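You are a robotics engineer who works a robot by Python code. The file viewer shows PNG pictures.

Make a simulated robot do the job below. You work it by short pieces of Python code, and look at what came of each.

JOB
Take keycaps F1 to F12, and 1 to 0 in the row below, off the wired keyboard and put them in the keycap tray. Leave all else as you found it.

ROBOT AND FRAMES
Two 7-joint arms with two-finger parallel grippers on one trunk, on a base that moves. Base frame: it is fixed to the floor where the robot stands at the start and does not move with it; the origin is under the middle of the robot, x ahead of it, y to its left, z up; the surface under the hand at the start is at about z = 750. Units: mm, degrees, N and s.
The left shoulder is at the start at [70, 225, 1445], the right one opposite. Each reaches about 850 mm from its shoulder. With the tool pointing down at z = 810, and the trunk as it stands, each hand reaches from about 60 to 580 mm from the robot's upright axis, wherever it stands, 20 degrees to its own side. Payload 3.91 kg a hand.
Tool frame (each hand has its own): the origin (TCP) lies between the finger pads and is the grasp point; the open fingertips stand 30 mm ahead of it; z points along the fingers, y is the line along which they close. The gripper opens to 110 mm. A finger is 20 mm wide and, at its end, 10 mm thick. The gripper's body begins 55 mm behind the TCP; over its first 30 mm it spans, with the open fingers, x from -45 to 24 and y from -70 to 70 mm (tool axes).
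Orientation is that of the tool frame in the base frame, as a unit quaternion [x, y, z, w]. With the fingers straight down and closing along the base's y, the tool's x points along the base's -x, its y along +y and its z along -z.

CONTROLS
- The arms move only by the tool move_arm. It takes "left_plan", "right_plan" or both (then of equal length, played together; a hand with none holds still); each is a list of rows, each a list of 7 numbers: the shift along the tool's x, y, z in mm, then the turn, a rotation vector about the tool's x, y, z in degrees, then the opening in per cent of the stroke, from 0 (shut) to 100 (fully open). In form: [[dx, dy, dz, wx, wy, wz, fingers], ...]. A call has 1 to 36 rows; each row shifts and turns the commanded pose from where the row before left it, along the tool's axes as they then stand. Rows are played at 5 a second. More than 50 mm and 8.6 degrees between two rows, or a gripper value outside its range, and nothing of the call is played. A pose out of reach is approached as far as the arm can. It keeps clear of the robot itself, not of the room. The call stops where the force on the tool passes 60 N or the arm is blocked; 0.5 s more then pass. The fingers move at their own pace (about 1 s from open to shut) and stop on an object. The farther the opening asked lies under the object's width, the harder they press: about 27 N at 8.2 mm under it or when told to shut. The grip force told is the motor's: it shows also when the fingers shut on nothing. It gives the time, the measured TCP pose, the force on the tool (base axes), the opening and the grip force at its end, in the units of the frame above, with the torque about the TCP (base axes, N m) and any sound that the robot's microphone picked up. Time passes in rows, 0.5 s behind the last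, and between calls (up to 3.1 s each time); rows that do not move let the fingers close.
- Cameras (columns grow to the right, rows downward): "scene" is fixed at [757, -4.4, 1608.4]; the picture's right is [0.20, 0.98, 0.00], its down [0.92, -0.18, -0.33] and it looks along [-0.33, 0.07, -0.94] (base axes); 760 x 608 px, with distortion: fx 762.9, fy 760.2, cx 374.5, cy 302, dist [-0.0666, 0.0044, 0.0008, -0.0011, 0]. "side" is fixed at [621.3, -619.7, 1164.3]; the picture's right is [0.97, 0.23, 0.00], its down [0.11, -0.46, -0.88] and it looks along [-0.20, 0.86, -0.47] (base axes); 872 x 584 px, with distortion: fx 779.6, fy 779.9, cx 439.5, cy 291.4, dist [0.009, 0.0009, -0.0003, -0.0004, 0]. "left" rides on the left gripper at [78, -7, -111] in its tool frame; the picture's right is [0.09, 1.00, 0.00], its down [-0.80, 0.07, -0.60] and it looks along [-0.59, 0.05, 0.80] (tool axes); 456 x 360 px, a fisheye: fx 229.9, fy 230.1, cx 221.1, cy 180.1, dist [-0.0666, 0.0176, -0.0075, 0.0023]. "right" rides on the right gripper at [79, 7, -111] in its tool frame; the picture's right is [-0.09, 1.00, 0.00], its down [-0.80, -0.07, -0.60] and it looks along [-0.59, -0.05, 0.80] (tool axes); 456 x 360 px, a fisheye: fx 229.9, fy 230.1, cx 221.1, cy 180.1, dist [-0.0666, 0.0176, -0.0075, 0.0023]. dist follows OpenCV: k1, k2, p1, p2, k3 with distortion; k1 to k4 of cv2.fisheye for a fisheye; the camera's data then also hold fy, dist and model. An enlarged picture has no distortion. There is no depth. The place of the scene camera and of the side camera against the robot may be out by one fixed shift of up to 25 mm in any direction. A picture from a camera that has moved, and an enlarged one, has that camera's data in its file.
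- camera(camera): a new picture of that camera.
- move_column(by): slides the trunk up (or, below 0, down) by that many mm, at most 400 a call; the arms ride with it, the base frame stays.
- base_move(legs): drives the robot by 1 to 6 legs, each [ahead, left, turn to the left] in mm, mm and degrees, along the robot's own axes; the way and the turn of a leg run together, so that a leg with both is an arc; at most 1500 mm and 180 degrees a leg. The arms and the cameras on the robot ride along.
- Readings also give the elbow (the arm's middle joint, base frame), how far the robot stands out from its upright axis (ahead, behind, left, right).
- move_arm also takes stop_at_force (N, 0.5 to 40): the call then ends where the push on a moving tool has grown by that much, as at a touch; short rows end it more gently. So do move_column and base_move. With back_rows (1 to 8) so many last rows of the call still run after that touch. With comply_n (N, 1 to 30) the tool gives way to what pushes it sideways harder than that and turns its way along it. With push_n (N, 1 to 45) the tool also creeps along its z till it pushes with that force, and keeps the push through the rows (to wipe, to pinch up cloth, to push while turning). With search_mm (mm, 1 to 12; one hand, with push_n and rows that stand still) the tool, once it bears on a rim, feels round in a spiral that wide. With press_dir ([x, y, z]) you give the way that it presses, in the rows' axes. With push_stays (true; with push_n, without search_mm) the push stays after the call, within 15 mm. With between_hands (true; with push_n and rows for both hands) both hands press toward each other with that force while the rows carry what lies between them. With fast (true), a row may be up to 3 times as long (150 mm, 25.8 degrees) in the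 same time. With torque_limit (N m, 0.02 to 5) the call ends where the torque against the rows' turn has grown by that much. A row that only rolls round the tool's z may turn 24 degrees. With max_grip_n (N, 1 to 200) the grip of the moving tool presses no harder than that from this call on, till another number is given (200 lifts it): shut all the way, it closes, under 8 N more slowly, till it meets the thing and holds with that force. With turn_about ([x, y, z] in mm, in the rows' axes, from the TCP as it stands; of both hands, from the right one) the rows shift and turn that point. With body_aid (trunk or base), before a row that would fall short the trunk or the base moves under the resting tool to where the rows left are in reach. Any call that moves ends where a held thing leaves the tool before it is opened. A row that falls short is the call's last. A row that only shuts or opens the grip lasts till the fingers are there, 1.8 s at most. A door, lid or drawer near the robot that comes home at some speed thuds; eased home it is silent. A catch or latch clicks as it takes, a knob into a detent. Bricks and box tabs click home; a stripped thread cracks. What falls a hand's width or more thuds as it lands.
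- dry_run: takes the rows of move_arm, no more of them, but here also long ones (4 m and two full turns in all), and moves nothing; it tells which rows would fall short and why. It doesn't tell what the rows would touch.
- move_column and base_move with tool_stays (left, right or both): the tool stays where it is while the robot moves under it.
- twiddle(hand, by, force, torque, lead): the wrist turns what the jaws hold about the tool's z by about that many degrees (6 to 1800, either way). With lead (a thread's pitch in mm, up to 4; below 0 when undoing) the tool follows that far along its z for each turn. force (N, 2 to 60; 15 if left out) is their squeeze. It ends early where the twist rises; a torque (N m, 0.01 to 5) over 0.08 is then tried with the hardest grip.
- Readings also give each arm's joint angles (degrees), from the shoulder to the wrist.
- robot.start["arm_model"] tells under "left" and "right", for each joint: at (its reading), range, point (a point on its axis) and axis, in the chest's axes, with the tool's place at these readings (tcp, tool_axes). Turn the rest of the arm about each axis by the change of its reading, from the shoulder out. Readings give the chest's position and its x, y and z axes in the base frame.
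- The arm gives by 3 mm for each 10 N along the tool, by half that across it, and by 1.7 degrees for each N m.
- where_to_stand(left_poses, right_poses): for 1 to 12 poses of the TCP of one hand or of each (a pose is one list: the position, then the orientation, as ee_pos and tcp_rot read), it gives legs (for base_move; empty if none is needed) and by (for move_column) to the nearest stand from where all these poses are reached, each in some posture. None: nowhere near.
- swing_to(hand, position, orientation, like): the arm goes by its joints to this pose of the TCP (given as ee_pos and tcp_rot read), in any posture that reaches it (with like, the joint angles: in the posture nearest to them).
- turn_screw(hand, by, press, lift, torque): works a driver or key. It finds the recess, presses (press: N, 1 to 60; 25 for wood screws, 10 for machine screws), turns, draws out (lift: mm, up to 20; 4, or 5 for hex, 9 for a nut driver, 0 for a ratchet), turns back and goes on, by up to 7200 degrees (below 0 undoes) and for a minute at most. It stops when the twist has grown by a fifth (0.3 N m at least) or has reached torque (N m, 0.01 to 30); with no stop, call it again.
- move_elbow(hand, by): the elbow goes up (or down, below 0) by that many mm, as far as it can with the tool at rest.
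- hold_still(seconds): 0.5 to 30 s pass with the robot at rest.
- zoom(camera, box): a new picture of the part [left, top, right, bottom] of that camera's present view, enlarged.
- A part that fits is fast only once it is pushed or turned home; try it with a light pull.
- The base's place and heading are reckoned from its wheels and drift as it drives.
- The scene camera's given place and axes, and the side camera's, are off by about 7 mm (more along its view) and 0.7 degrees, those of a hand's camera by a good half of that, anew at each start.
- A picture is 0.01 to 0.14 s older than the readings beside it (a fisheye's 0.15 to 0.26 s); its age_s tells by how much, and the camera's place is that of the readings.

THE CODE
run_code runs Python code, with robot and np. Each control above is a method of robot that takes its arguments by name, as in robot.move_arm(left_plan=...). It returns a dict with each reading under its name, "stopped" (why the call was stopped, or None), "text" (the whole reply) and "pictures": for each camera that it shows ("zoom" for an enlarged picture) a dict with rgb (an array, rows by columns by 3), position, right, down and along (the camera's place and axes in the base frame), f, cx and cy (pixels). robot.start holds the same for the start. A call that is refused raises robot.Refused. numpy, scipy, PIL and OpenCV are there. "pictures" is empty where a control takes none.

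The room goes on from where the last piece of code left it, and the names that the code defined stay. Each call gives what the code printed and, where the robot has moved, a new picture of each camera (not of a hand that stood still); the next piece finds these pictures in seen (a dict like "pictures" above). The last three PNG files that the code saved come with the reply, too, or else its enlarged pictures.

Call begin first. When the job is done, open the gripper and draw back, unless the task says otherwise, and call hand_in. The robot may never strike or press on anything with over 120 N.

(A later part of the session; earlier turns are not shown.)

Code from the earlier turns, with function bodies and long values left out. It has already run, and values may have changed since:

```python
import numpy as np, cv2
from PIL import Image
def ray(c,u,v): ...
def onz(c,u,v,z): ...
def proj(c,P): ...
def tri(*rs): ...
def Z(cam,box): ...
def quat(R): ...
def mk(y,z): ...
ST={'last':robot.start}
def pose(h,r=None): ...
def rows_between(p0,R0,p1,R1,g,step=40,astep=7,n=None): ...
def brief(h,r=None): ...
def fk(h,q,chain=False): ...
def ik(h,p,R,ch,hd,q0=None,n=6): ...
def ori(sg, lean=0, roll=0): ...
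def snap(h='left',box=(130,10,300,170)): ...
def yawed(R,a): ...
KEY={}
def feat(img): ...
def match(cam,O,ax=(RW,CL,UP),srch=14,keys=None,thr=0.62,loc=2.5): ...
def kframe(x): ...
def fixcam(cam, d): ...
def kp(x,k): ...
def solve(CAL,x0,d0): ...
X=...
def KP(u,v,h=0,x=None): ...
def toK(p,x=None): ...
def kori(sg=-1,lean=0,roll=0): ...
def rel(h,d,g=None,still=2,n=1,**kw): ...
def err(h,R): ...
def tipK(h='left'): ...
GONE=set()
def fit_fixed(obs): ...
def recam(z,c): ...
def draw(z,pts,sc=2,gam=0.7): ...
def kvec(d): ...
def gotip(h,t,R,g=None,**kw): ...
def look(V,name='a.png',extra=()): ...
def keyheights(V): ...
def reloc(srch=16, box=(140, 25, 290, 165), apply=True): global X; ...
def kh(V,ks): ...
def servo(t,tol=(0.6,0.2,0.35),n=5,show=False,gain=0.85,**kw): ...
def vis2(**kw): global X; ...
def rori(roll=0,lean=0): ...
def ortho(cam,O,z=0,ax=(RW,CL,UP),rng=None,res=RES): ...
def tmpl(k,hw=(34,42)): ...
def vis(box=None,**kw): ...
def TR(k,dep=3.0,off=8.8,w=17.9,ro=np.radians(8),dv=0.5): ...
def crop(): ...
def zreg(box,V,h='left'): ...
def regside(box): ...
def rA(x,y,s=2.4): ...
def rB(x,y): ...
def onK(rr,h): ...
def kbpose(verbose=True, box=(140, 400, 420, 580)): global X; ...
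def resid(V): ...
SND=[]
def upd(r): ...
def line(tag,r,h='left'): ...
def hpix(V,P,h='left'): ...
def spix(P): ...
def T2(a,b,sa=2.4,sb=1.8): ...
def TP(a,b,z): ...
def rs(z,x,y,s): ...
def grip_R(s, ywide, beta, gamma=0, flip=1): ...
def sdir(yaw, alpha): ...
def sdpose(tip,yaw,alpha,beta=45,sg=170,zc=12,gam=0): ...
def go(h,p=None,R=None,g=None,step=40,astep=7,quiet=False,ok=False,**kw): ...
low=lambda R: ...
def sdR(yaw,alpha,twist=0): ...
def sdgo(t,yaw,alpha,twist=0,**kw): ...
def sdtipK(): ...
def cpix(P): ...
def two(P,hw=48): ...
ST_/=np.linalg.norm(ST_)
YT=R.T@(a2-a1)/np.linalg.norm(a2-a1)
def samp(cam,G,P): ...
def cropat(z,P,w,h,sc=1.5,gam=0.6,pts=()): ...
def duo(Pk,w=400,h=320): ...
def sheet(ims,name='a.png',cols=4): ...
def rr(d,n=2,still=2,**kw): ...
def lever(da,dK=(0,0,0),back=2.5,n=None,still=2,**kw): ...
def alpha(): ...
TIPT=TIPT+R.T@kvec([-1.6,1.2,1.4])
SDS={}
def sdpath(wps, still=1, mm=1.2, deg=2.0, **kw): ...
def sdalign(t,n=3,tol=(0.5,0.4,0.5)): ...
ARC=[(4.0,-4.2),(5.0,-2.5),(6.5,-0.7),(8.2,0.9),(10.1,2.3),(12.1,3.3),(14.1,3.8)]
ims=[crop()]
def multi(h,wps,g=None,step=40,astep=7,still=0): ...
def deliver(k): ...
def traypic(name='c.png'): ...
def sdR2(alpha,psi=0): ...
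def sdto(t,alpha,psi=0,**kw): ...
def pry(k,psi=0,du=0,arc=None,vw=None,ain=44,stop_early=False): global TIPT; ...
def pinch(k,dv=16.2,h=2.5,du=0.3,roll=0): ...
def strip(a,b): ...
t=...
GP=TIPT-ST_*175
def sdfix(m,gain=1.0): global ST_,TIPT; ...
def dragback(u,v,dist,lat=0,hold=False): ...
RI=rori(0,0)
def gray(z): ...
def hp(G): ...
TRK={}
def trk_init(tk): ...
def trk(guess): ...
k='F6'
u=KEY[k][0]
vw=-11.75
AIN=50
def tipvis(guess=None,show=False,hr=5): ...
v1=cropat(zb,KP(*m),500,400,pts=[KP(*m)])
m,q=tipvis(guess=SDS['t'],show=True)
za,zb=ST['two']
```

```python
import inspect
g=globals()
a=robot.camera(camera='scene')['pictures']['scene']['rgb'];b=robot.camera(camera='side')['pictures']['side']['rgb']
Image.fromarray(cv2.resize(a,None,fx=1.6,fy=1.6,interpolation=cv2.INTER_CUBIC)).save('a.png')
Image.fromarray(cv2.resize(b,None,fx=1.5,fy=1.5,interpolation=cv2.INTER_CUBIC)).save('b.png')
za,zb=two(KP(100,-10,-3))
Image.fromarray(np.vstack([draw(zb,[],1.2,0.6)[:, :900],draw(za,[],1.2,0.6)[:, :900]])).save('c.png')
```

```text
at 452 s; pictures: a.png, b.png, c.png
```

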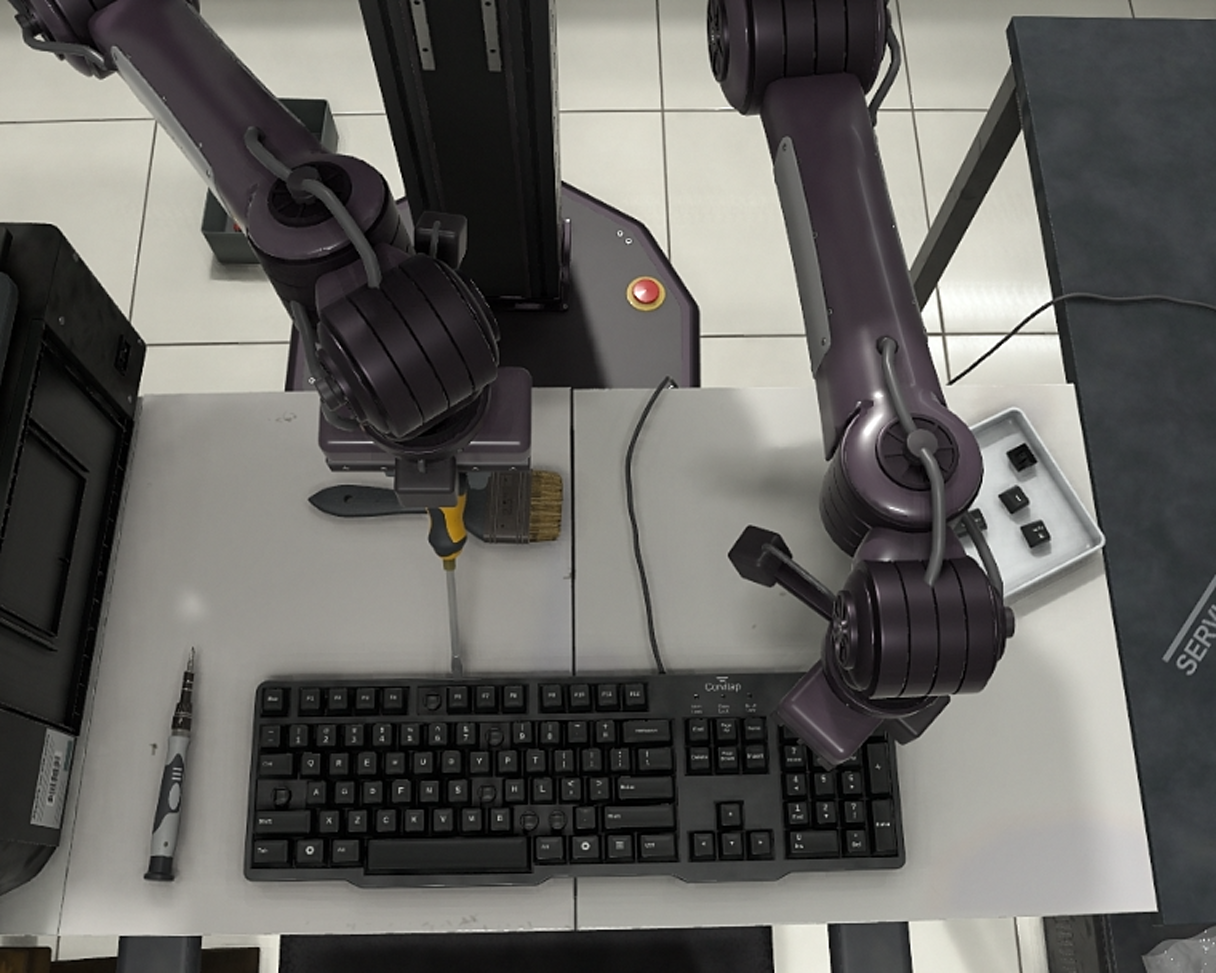

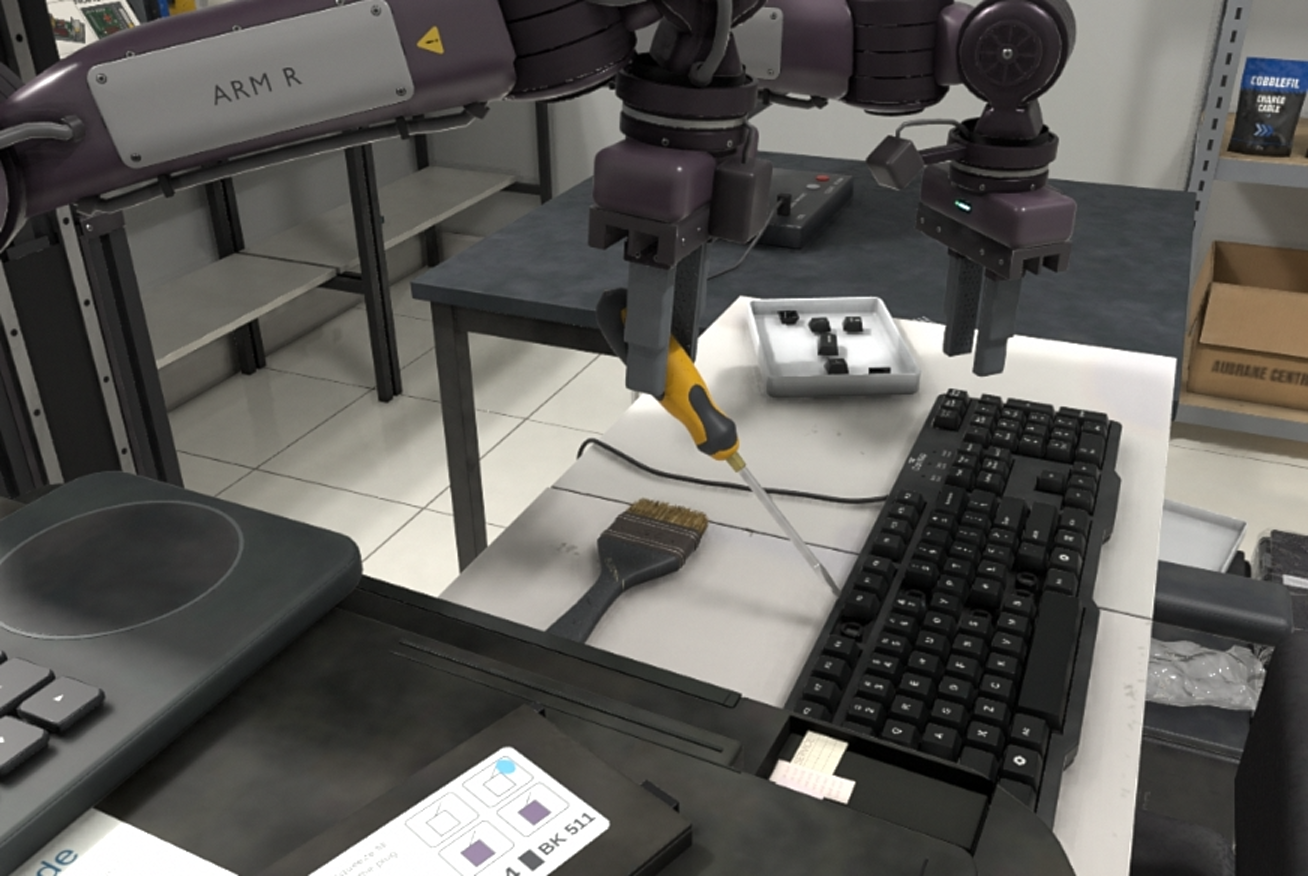

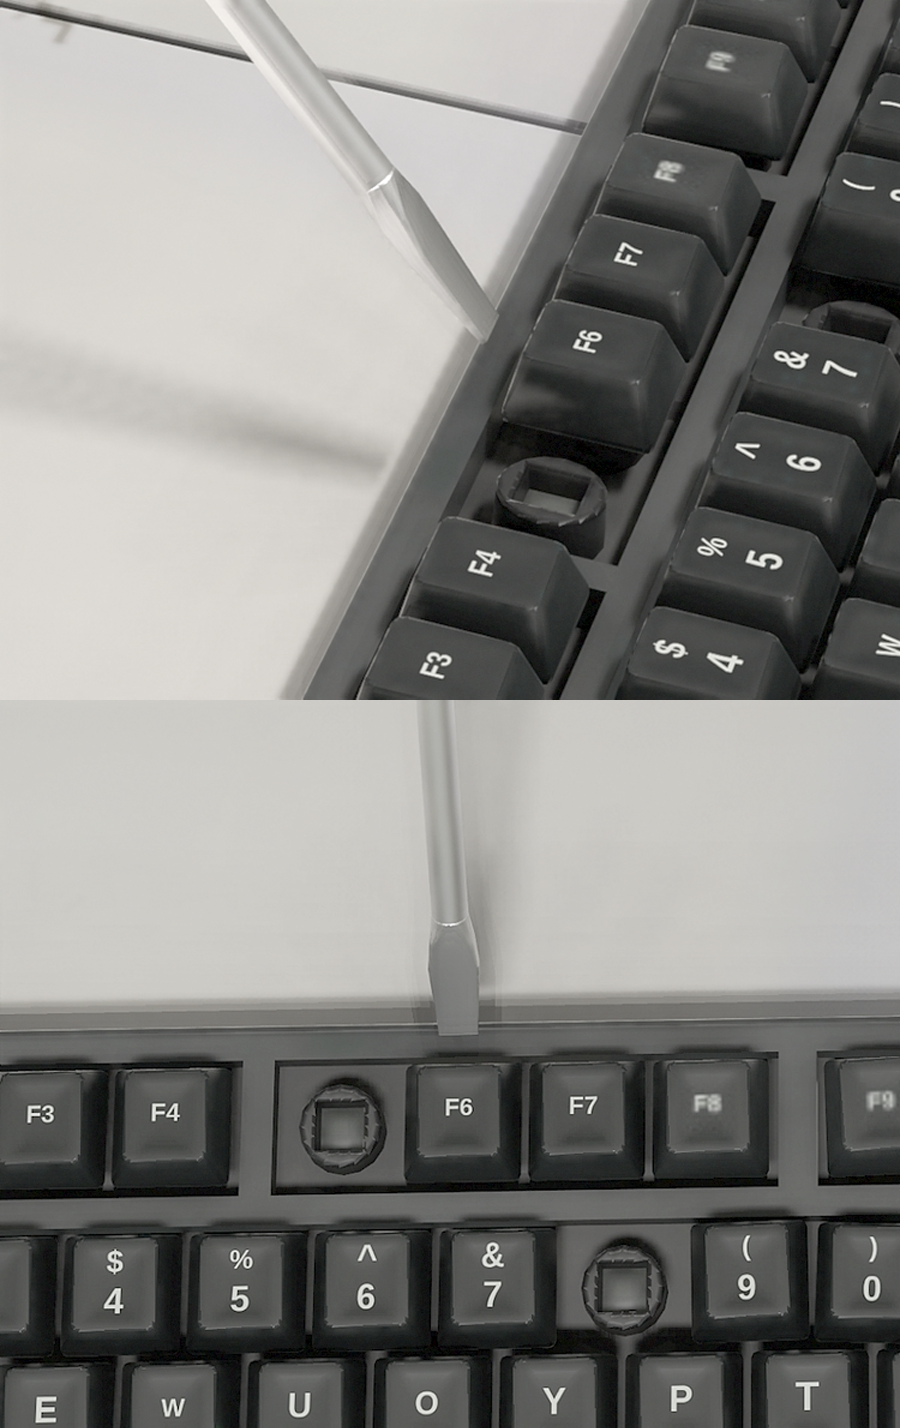

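```python
kbpose()
m,q=tipvis(show=True);SDS['t']=m;trk_init(m);print(trk(m))
ims=[]
for w in [(u,vw-0.8,-7.0,50),(u,vw+0.6,-7.8,50)]:
    r=sdpath([w],still=2);kbpose();t,qs,e=trk(SDS['t']);print('aim',np.array(w[:3]),'true',t,'dv',round(t[1]-vw,2),qs,e,'model',sdtipK(),r.get('right_mean force'))
    ims.append(duo([u,vw+3,-5]))
sheet(ims,cols=2)
```

```text
kb 53 [ 0. -0.  0.] 0.17 off start [-3.29  2.69] [-3.49 -9.98]
tip [100.38 -14.04  -1.81] model [ 99.75 -13.96  -2.22] q 29 36 -4
(array([100.33, -14.02,  -1.78]), [1.0, 1.0], 0.0)
kb 53 [-0. -0. -0.] 0.17 off start [-3.29  2.69] [-3.49 -9.97]
aim [100.75 -12.55  -7.  ] true [100.25 -12.14  -6.92] dv -0.39 [0.94, 0.98] 0.0 model [100.14 -11.37  -6.99] [0.38, 0.75, -0.6]
kb 53 [ 0.  0. -0.] 0.17 off start [-3.29  2.69] [-3.49 -9.97]
aim [100.75 -11.15  -7.8 ] true [100.88 -10.41  -8.2 ] dv 1.34 [0.96, 0.96] 0.02 model [100.53 -10.41  -7.7 ] [-0.12, 0.17, -0.74]
at 454 s; pictures: scene, right, side, a.png
```

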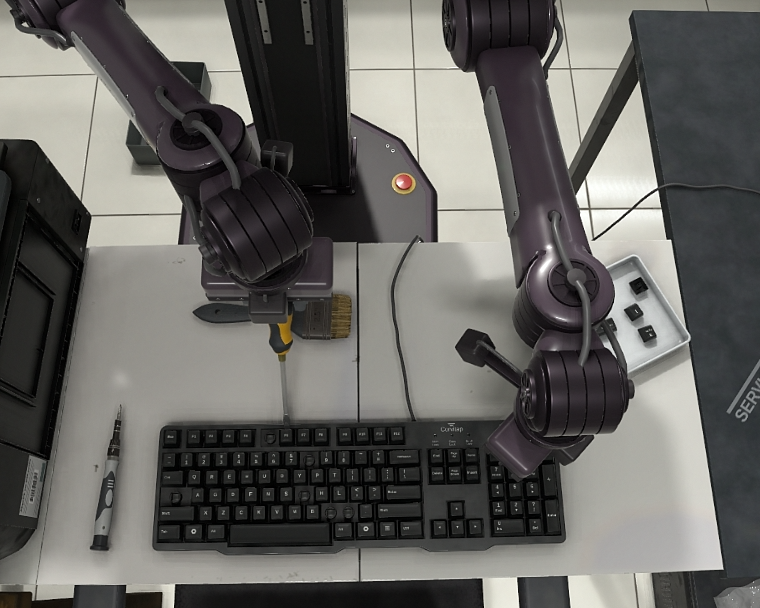

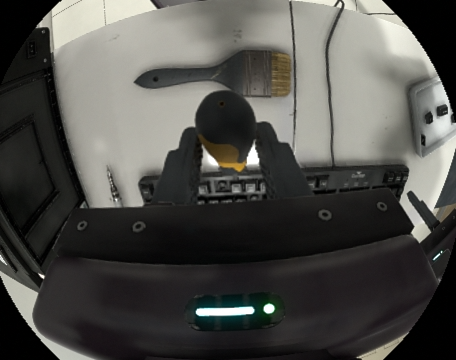

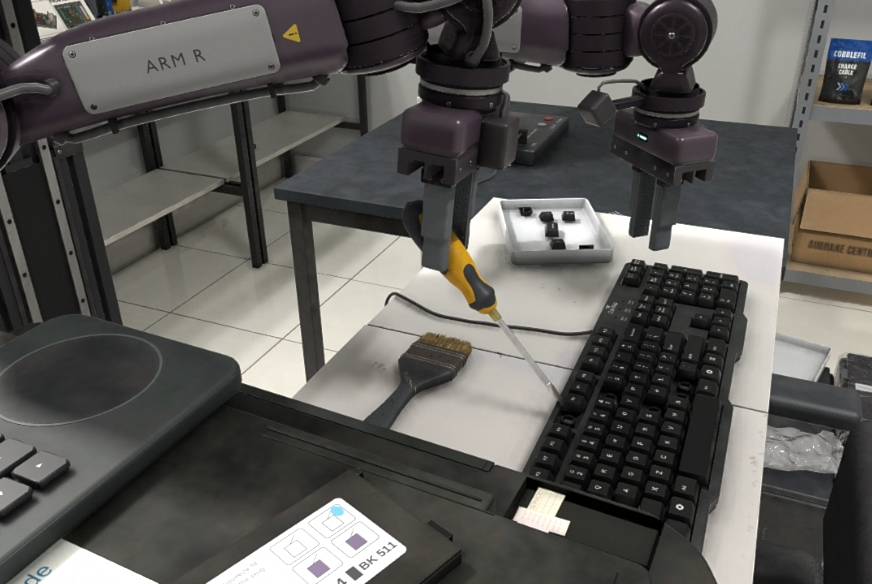

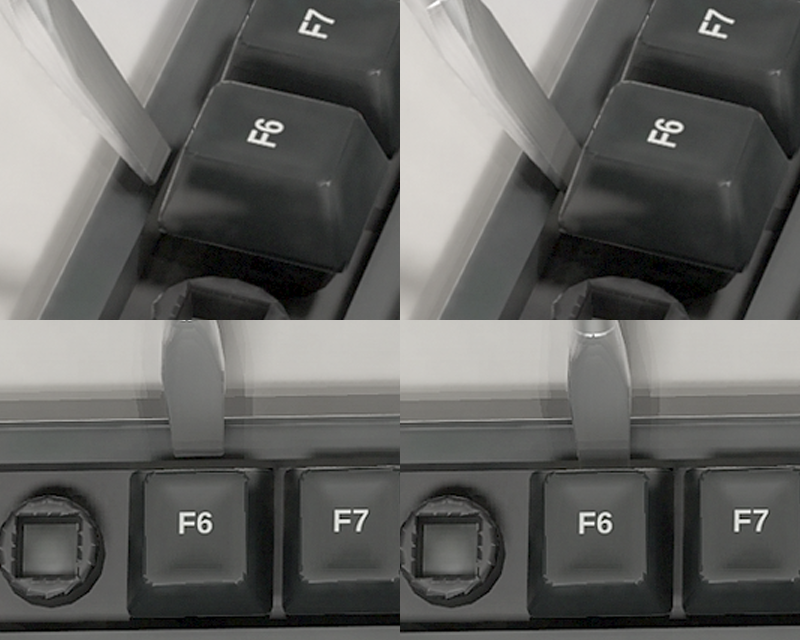

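```python
ims=[]
SDS['t']=t
for w in [(u,vw+2.0,-9.1,50),(u,vw+2.8,-10.1,50)]:
    r=sdpath([w],still=2);kbpose();t,qs,e=trk(SDS['t']);print('aim',np.array(w[:3]),'true',t,'dv',round(t[1]-vw,2),qs,e,'model',sdtipK(),r.get('right_mean force'))
    ims.append(duo([u,vw+3,-5]))
sheet(ims,cols=2)
```

```text
kb 53 [ 0. -0.  0.] 0.17 off start [-3.29  2.69] [-3.49 -9.97]
aim [100.75  -9.75  -9.1 ] true [100.96 -10.48  -8.1 ] dv 1.27 [0.96, 0.99] 0.01 model [100.51 -10.51  -7.6 ] [0.09, 0.16, -0.88]
kb 53 [ 0.  0. -0.] 0.17 off start [-3.29  2.69] [-3.49 -9.97]
aim [100.75  -8.95 -10.1 ] true [100.56  -9.3   -9.64] dv 2.45 [0.91, 0.97] 0.01 model [99.77 -8.44 -9.07] [-0.4, 0.12, -0.5]
at 456 s; pictures: scene, side, a.png
```

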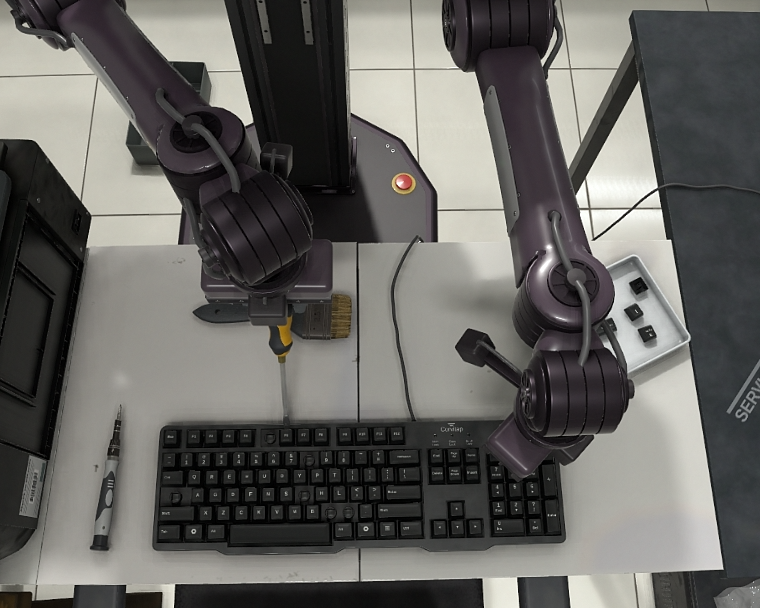

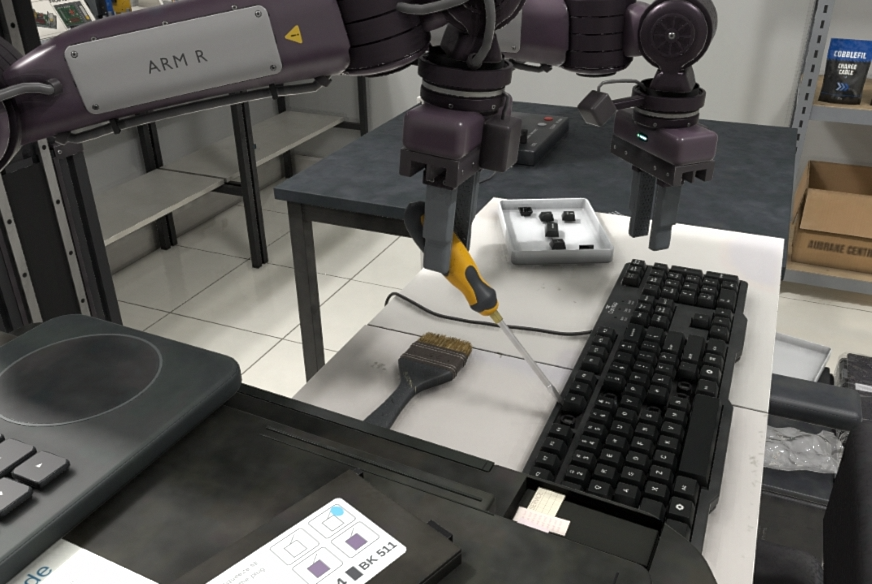

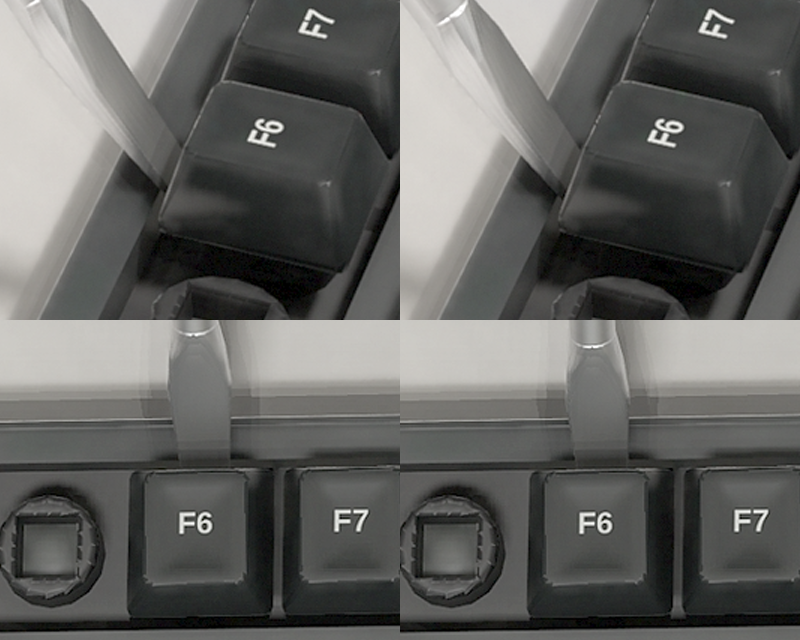

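```python
def edge(a,L,bias=0.3):
    c,s=np.cos(np.radians(a)),np.sin(np.radians(a));th=0.5+0.09*L-bias
    return (u,vw+th*s+L*c,-8.2+th*c-L*s,a)
ims=[]
SDS['t']=np.array([u,t[1],t[2]])
for a_ in (42,34,26,18):
    w=edge(a_,3.2)
    r=sdpath([w],still=2,deg=2);kbpose();print('aim',np.round(w,2),'model',sdtipK(),r.get('right_mean force'))
    ims.append(duo([u,vw+3,-5]))
sheet(ims,cols=4)
```

```text
kb 53 [ 0.01 -0.    0.  ] 0.17 off start [-3.29  2.7 ] [-3.49 -9.97]
aim [100.75  -9.05  -9.98  42.  ] model [101.31  -8.68 -10.88] [-1.63, 0.19, 0.33]
kb 53 [ 0.24 -0.1   0.04] 0.16 off start [-3.34  2.96] [-3.55 -9.98]
aim [100.75  -8.82  -9.58  34.  ] model [99.71 -7.47 -9.71] [-1.04, 0.74, -0.53]
   >> 459.8 heard: pop
kb 53 [ 0.04 -0.02  0.01] 0.27 off start [-3.35  3.  ] [-3.56 -9.98]
aim [100.75  -8.66  -9.16  26.  ] model [99.18 -7.81 -9.17] [0.39, 0.06, -0.78]
kb 53 [ 0.03 -0.01  0.  ] 0.34 off start [-3.35  3.03] [-3.56 -9.98]
aim [100.75  -8.56  -8.72  18.  ] model [100.55  -7.78  -8.46] [-0.24, -0.04, -1.09]
at 461 s; pictures: scene, right, side, a.png
```

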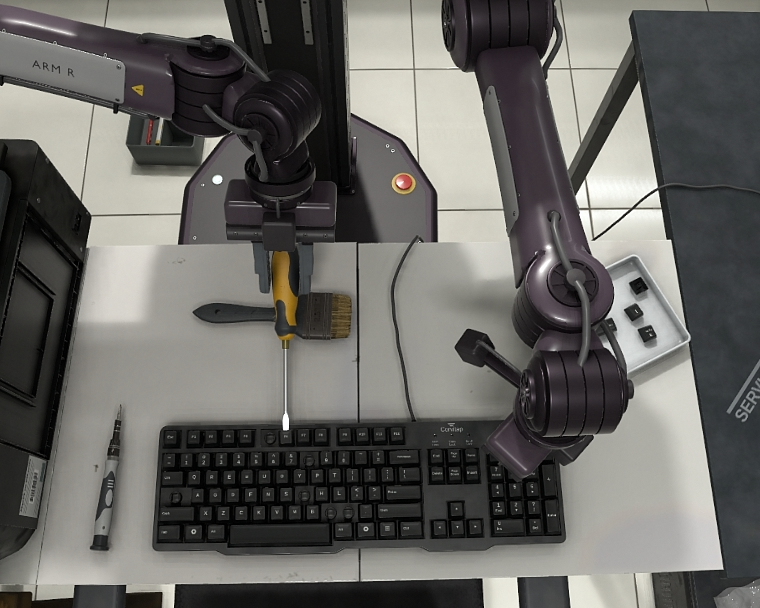

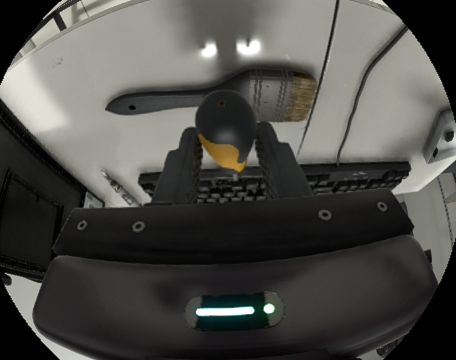

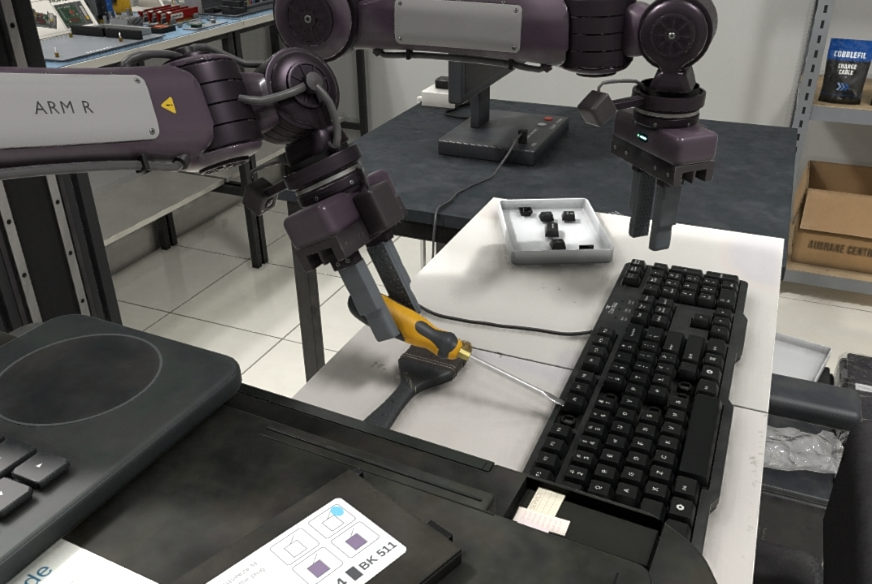

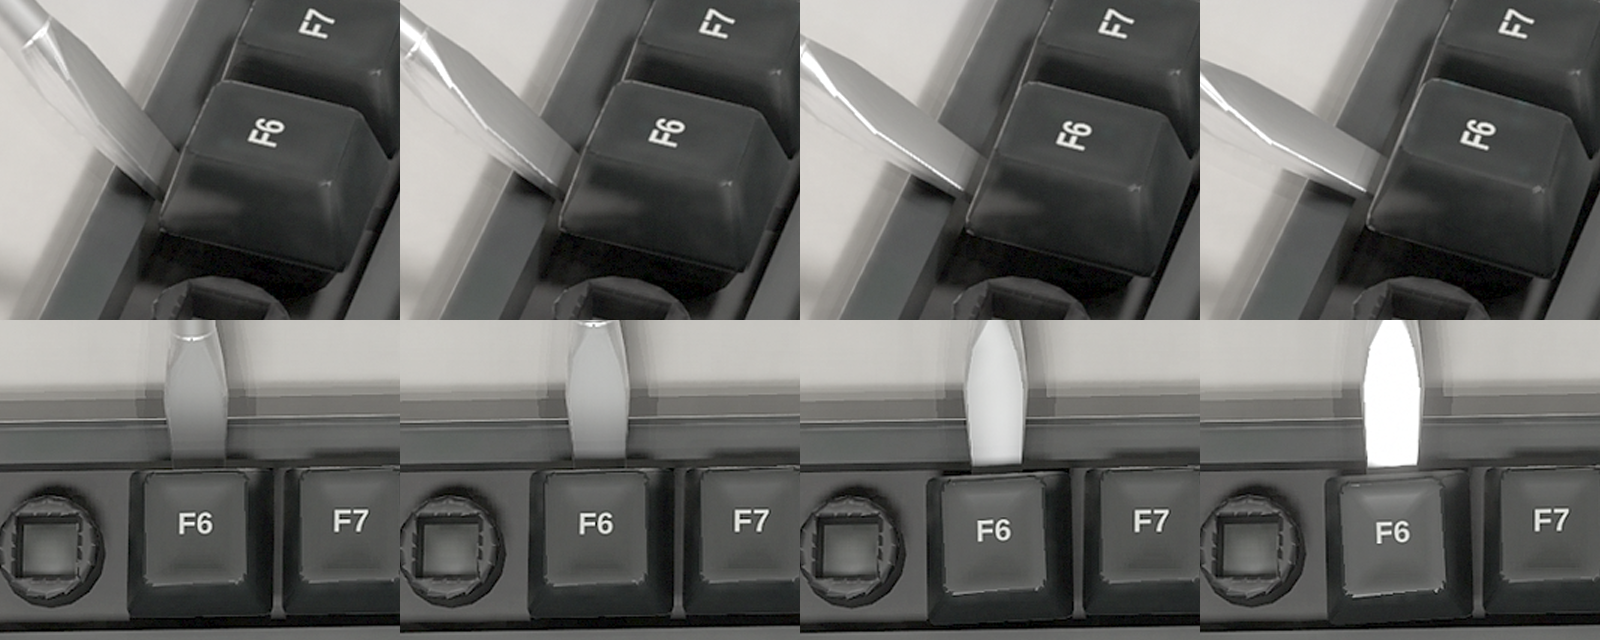

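```python
GONE.add('F6');ims=[]
sdpath([(u,vw+3.5,-6.5,18)],still=2);ims.append(duo([u,vw+8,-2]));kbpose()
sdpath([(u,vw+a,b,18) for a,b in ARC[:3]],still=2);ims.append(duo([u,vw+8,-2]));kbpose()
sheet(ims,cols=2)
```

```text
kb 52 [-0.01  0.01 -0.  ] 0.17 off start [-3.34  3.02] [-3.56 -9.98]
kb 52 [-0.  0. -0.] 0.16 off start [-3.34  3.02] [-3.56 -9.98]
at 464 s; pictures: scene, right, side, a.png
```

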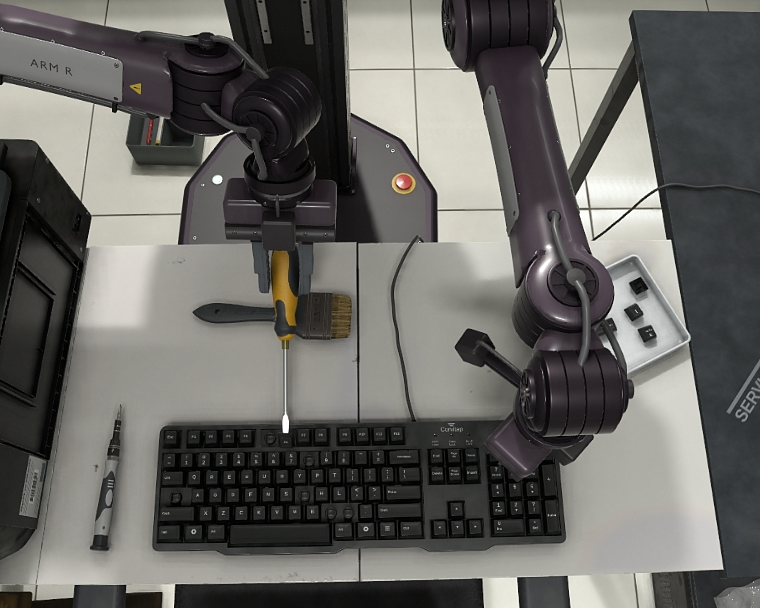

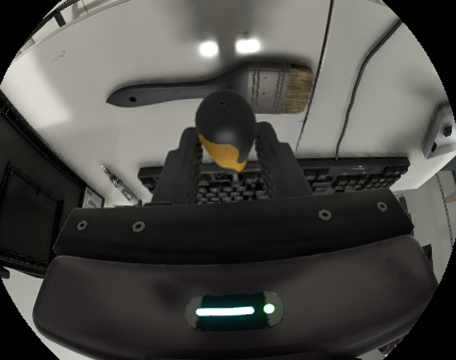

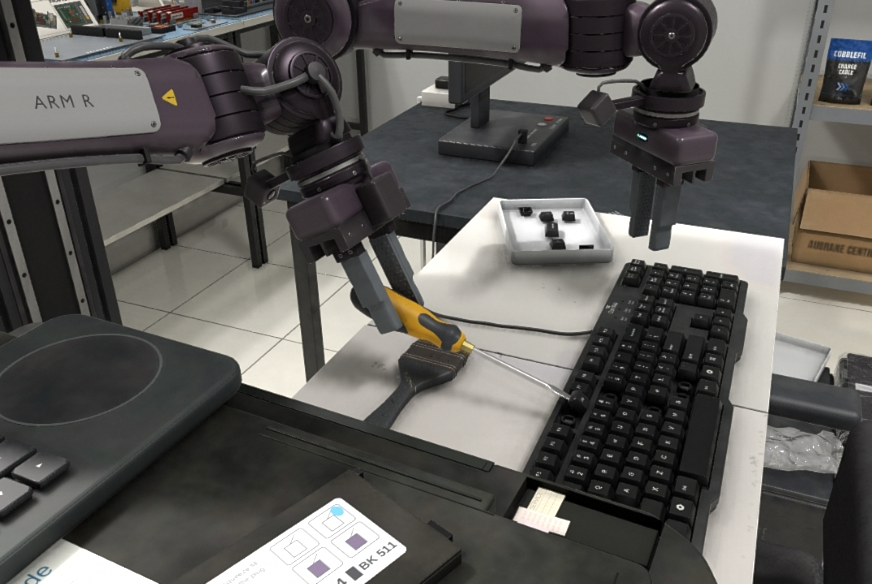

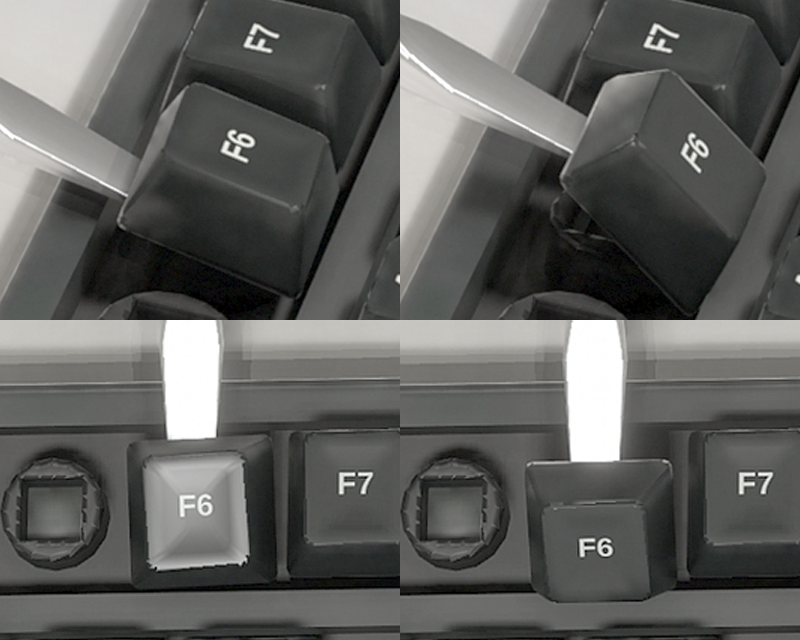

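```python
sdpath([(u,vw+a,b,18) for a,b in ARC[3:5]],still=2);ims=[duo([u,vw+12,0])];kbpose()
sdpath([(u,vw+a,b,18) for a,b in ARC[5:]],still=2);ims.append(duo([u,vw+12,0]));kbpose()
sheet(ims,cols=2);SDS['vw']=vw
```

```text
kb 52 [0. 0. 0.] 0.16 off start [-3.34  3.02] [-3.56 -9.98]
kb 52 [-0. -0. -0.] 0.16 off start [-3.34  3.02] [-3.56 -9.98]
at 467 s; pictures: scene, right, side, a.png
```

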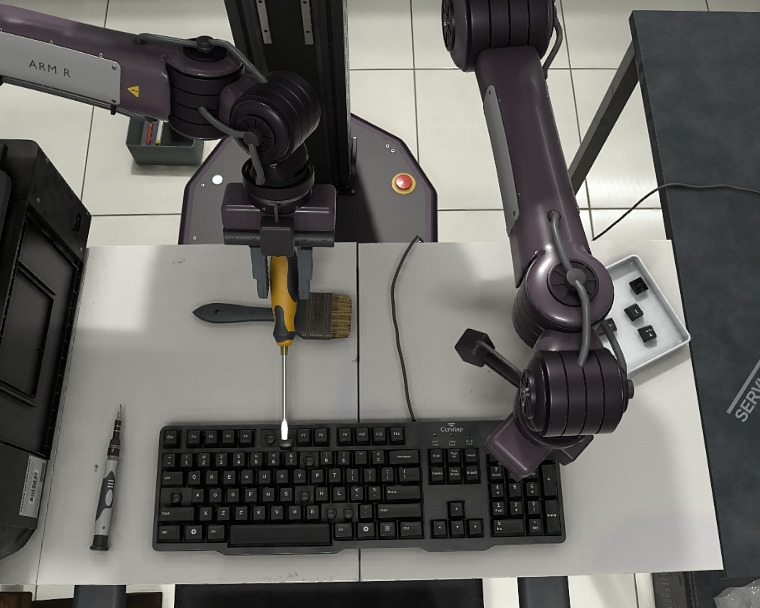

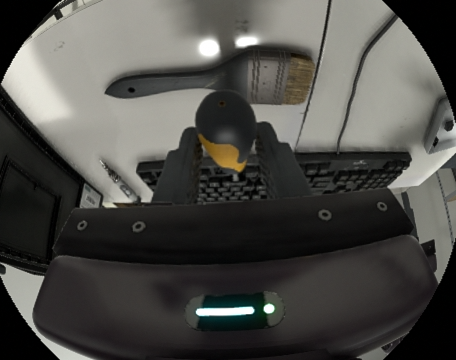

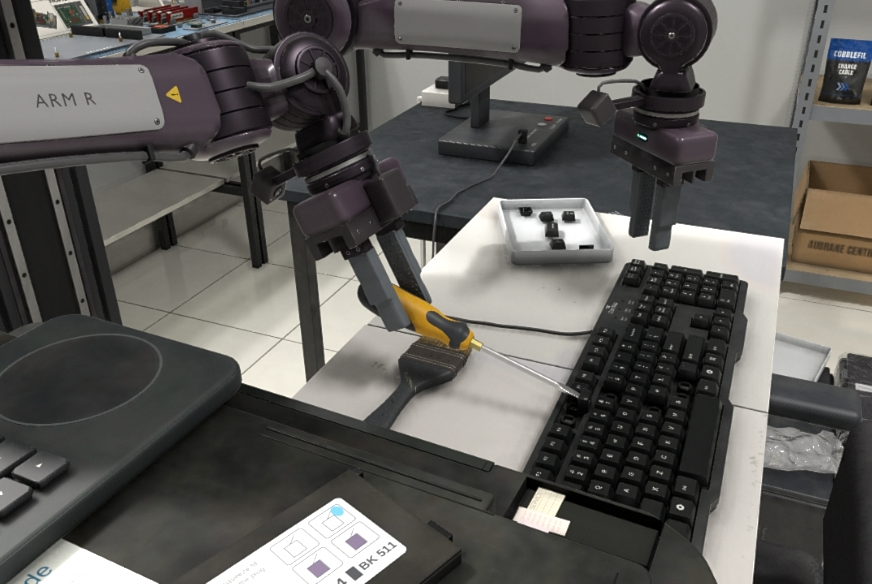

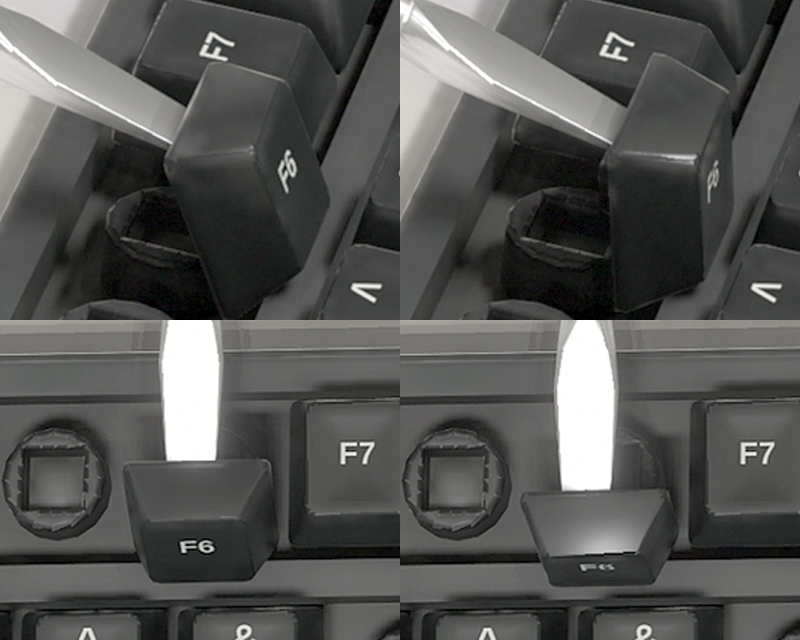

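```python
ims=pinch('F6');sheet(ims,cols=3);kbpose()
```

```text
F6 tip [101.63   3.66   3.05] w 17.3 4.3
kb 48 [ 0.05  0.04 -0.  ] 0.17 off start [-3.3   3.05] [-3.51 -9.94]
at 479 s; pictures: scene, right, left, side, a.png
```

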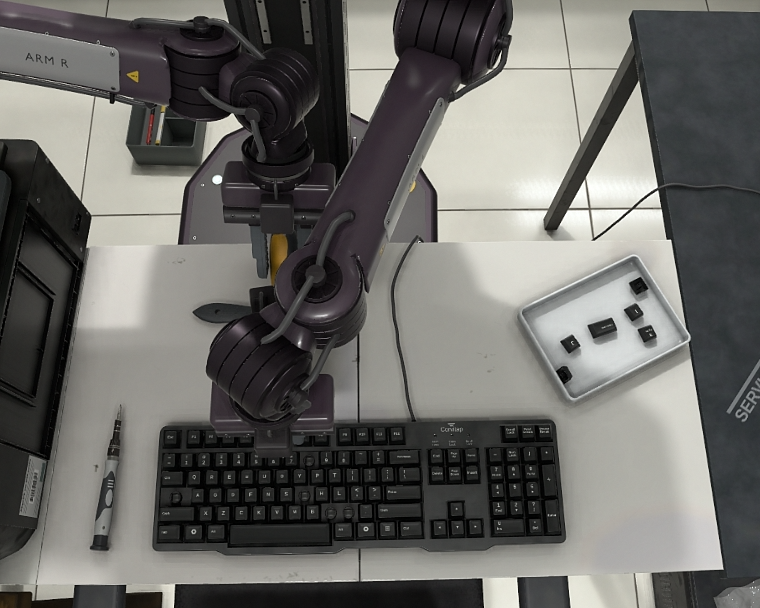

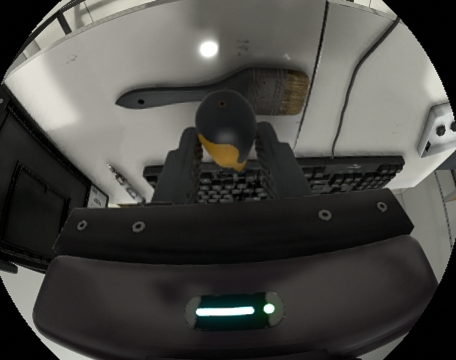

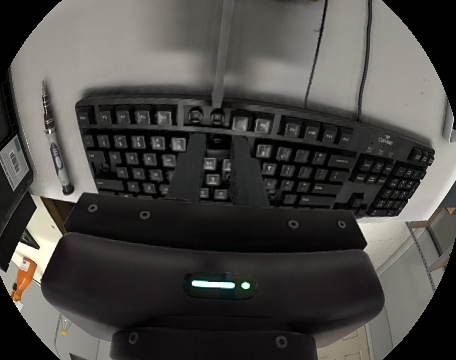

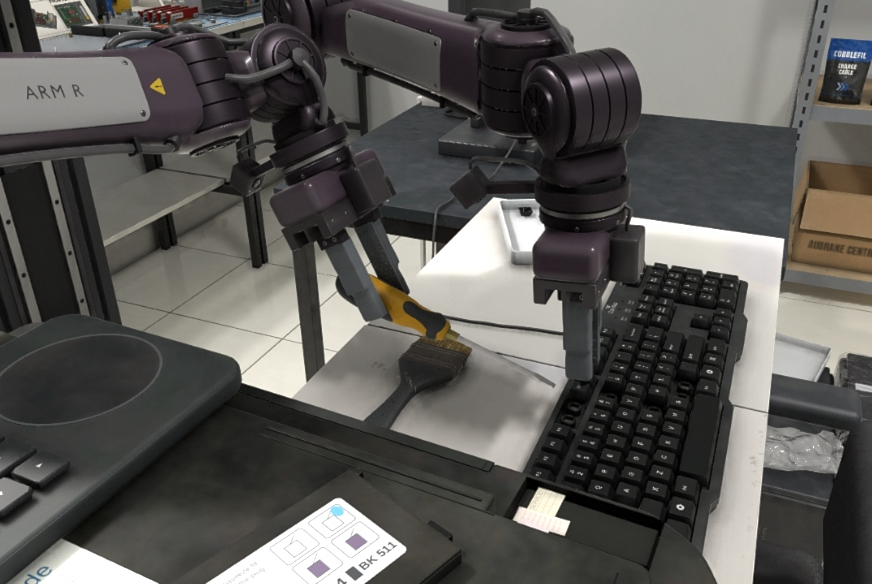

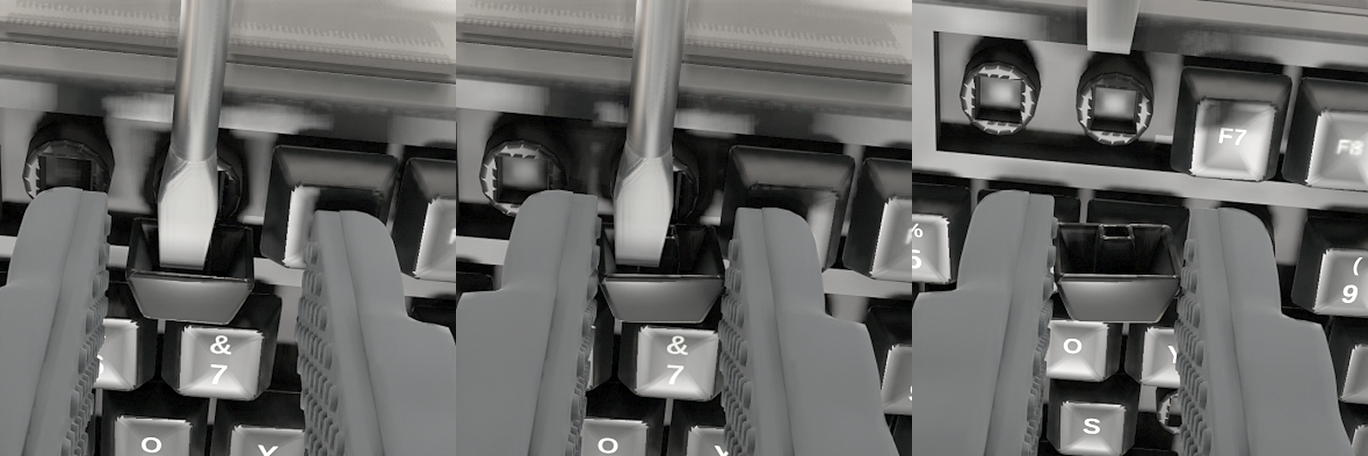

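```python
deliver('F6');traypic('c.png')
def edgept(u,vw,a,L,bias=0.3):
    c,s=np.cos(np.radians(a)),np.sin(np.radians(a));th=0.5+0.09*L-bias
    return (u,vw+th*s+L*c,-8.2+th*c-L*s,a)
def vwell(k,u): return (-11.7 if k[0]=='F' else 13.3)+0.0027*(u-150)*0.5
def kbmove():
    x0=X.copy();kbpose(False);u=SDS['t'][0];return toK(KP(u,0),x0)[:2]-[u,0]
def hover(k,psi=0,du=0,ain=50):
    kbpose(False)
    u=KEY[k][0]+du;vw=vwell(k,u);SDS.update(vw=vw,u=u,k=k,ain=ain,psi=psi)
    t0=sdtipK()
    sdto([u,min(t0[1],vw-8),max(t0[2],8)],ain,psi,step=20,astep=5);sdto([u,vw-3.0,-0.5],ain,psi,step=4);rel('right',[0,0,0],still=2)
    m,q=tipvis(show=True);SDS['t']=m;SDS['q']=q
    return duo([u,vw+3,-5])
def insert(depth=2.4):
    u,vw,a=SDS['u'],SDS['vw'],SDS['ain'];trk_init(SDS['t']);ims=[]
    def step(w):
        r=sdpath([(*w,a)],still=2);d=kbmove();t,qs,e=trk(SDS['t']);print('  aim',np.round(np.array(w)-[u,vw,0],2),'true',np.round(t-[u,vw,0],2),qs,'kb',d)
        assert min(qs)>0.7 and np.abs(d).max()<1.6,(qs,d)
        return t
    t=step((u,vw-1.2,-6.3));SDS['t']=t+0.3*(SDS['t']-t)
    t=step((u,vw+0.8,-8.0));SDS['t']=t+0.3*(SDS['t']-t)
    t=step((u,vw+2.7,-10.0))
    for i in range(3):
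        if t[1]-vw>=depth-0.25 and t[2]<-9.0: break
        SDS['t']=np.array([u,t[1],t[2]]);t=step((u,vw+2.9,-10.2))
    SDS['t']=np.array([u,t[1],t[2]]);SDS['ok']=bool(t[1]-vw>=depth-0.4 and t[2]<-8.9)
    return duo([u,vw+3,-5])
def leverdown(L=3.2,angs=(42,34,26,18)):
    u,vw=SDS['u'],SDS['vw'];n0=len(SND)
    sdpath([edgept(u,vw,a,L) for a in angs],still=2);d=kbmove()
    pops=sum(l.count('pop') for t_,l in SND[n0:]);print('  pops',pops,'kb',d);SDS['pops']=pops
    return duo([u,vw+3,-5])
def arcup(arc=None):
    u,vw=SDS['u'],SDS['vw'];GONE.add(SDS['k']);arc=arc or ARC;ims=[]
    sdpath([(u,vw+3.5,-6.5,18)]+[(u,vw+a,b,18) for a,b in arc[:2]],still=1);d=kbmove();ims.append(duo([u,vw+8,-2]))
    assert np.abs(d).max()<1.2,d
    sdpath([(u,vw+a,b,18) for a,b in arc[2:]],still=2);d=kbmove();print('  arc kb',d);ims.append(duo([u,vw+12,0]))
    return ims
ims=[hover('F7')];sheet(ims,cols=1)
```

```text
delivered F6 slot (118, 33) n 3
tip [118.53 -15.29  -0.09] model [119.21 -15.47  -0.19] q 33 40 -5
at 494 s; pictures: scene, right, left, side, c.png, a.png
```

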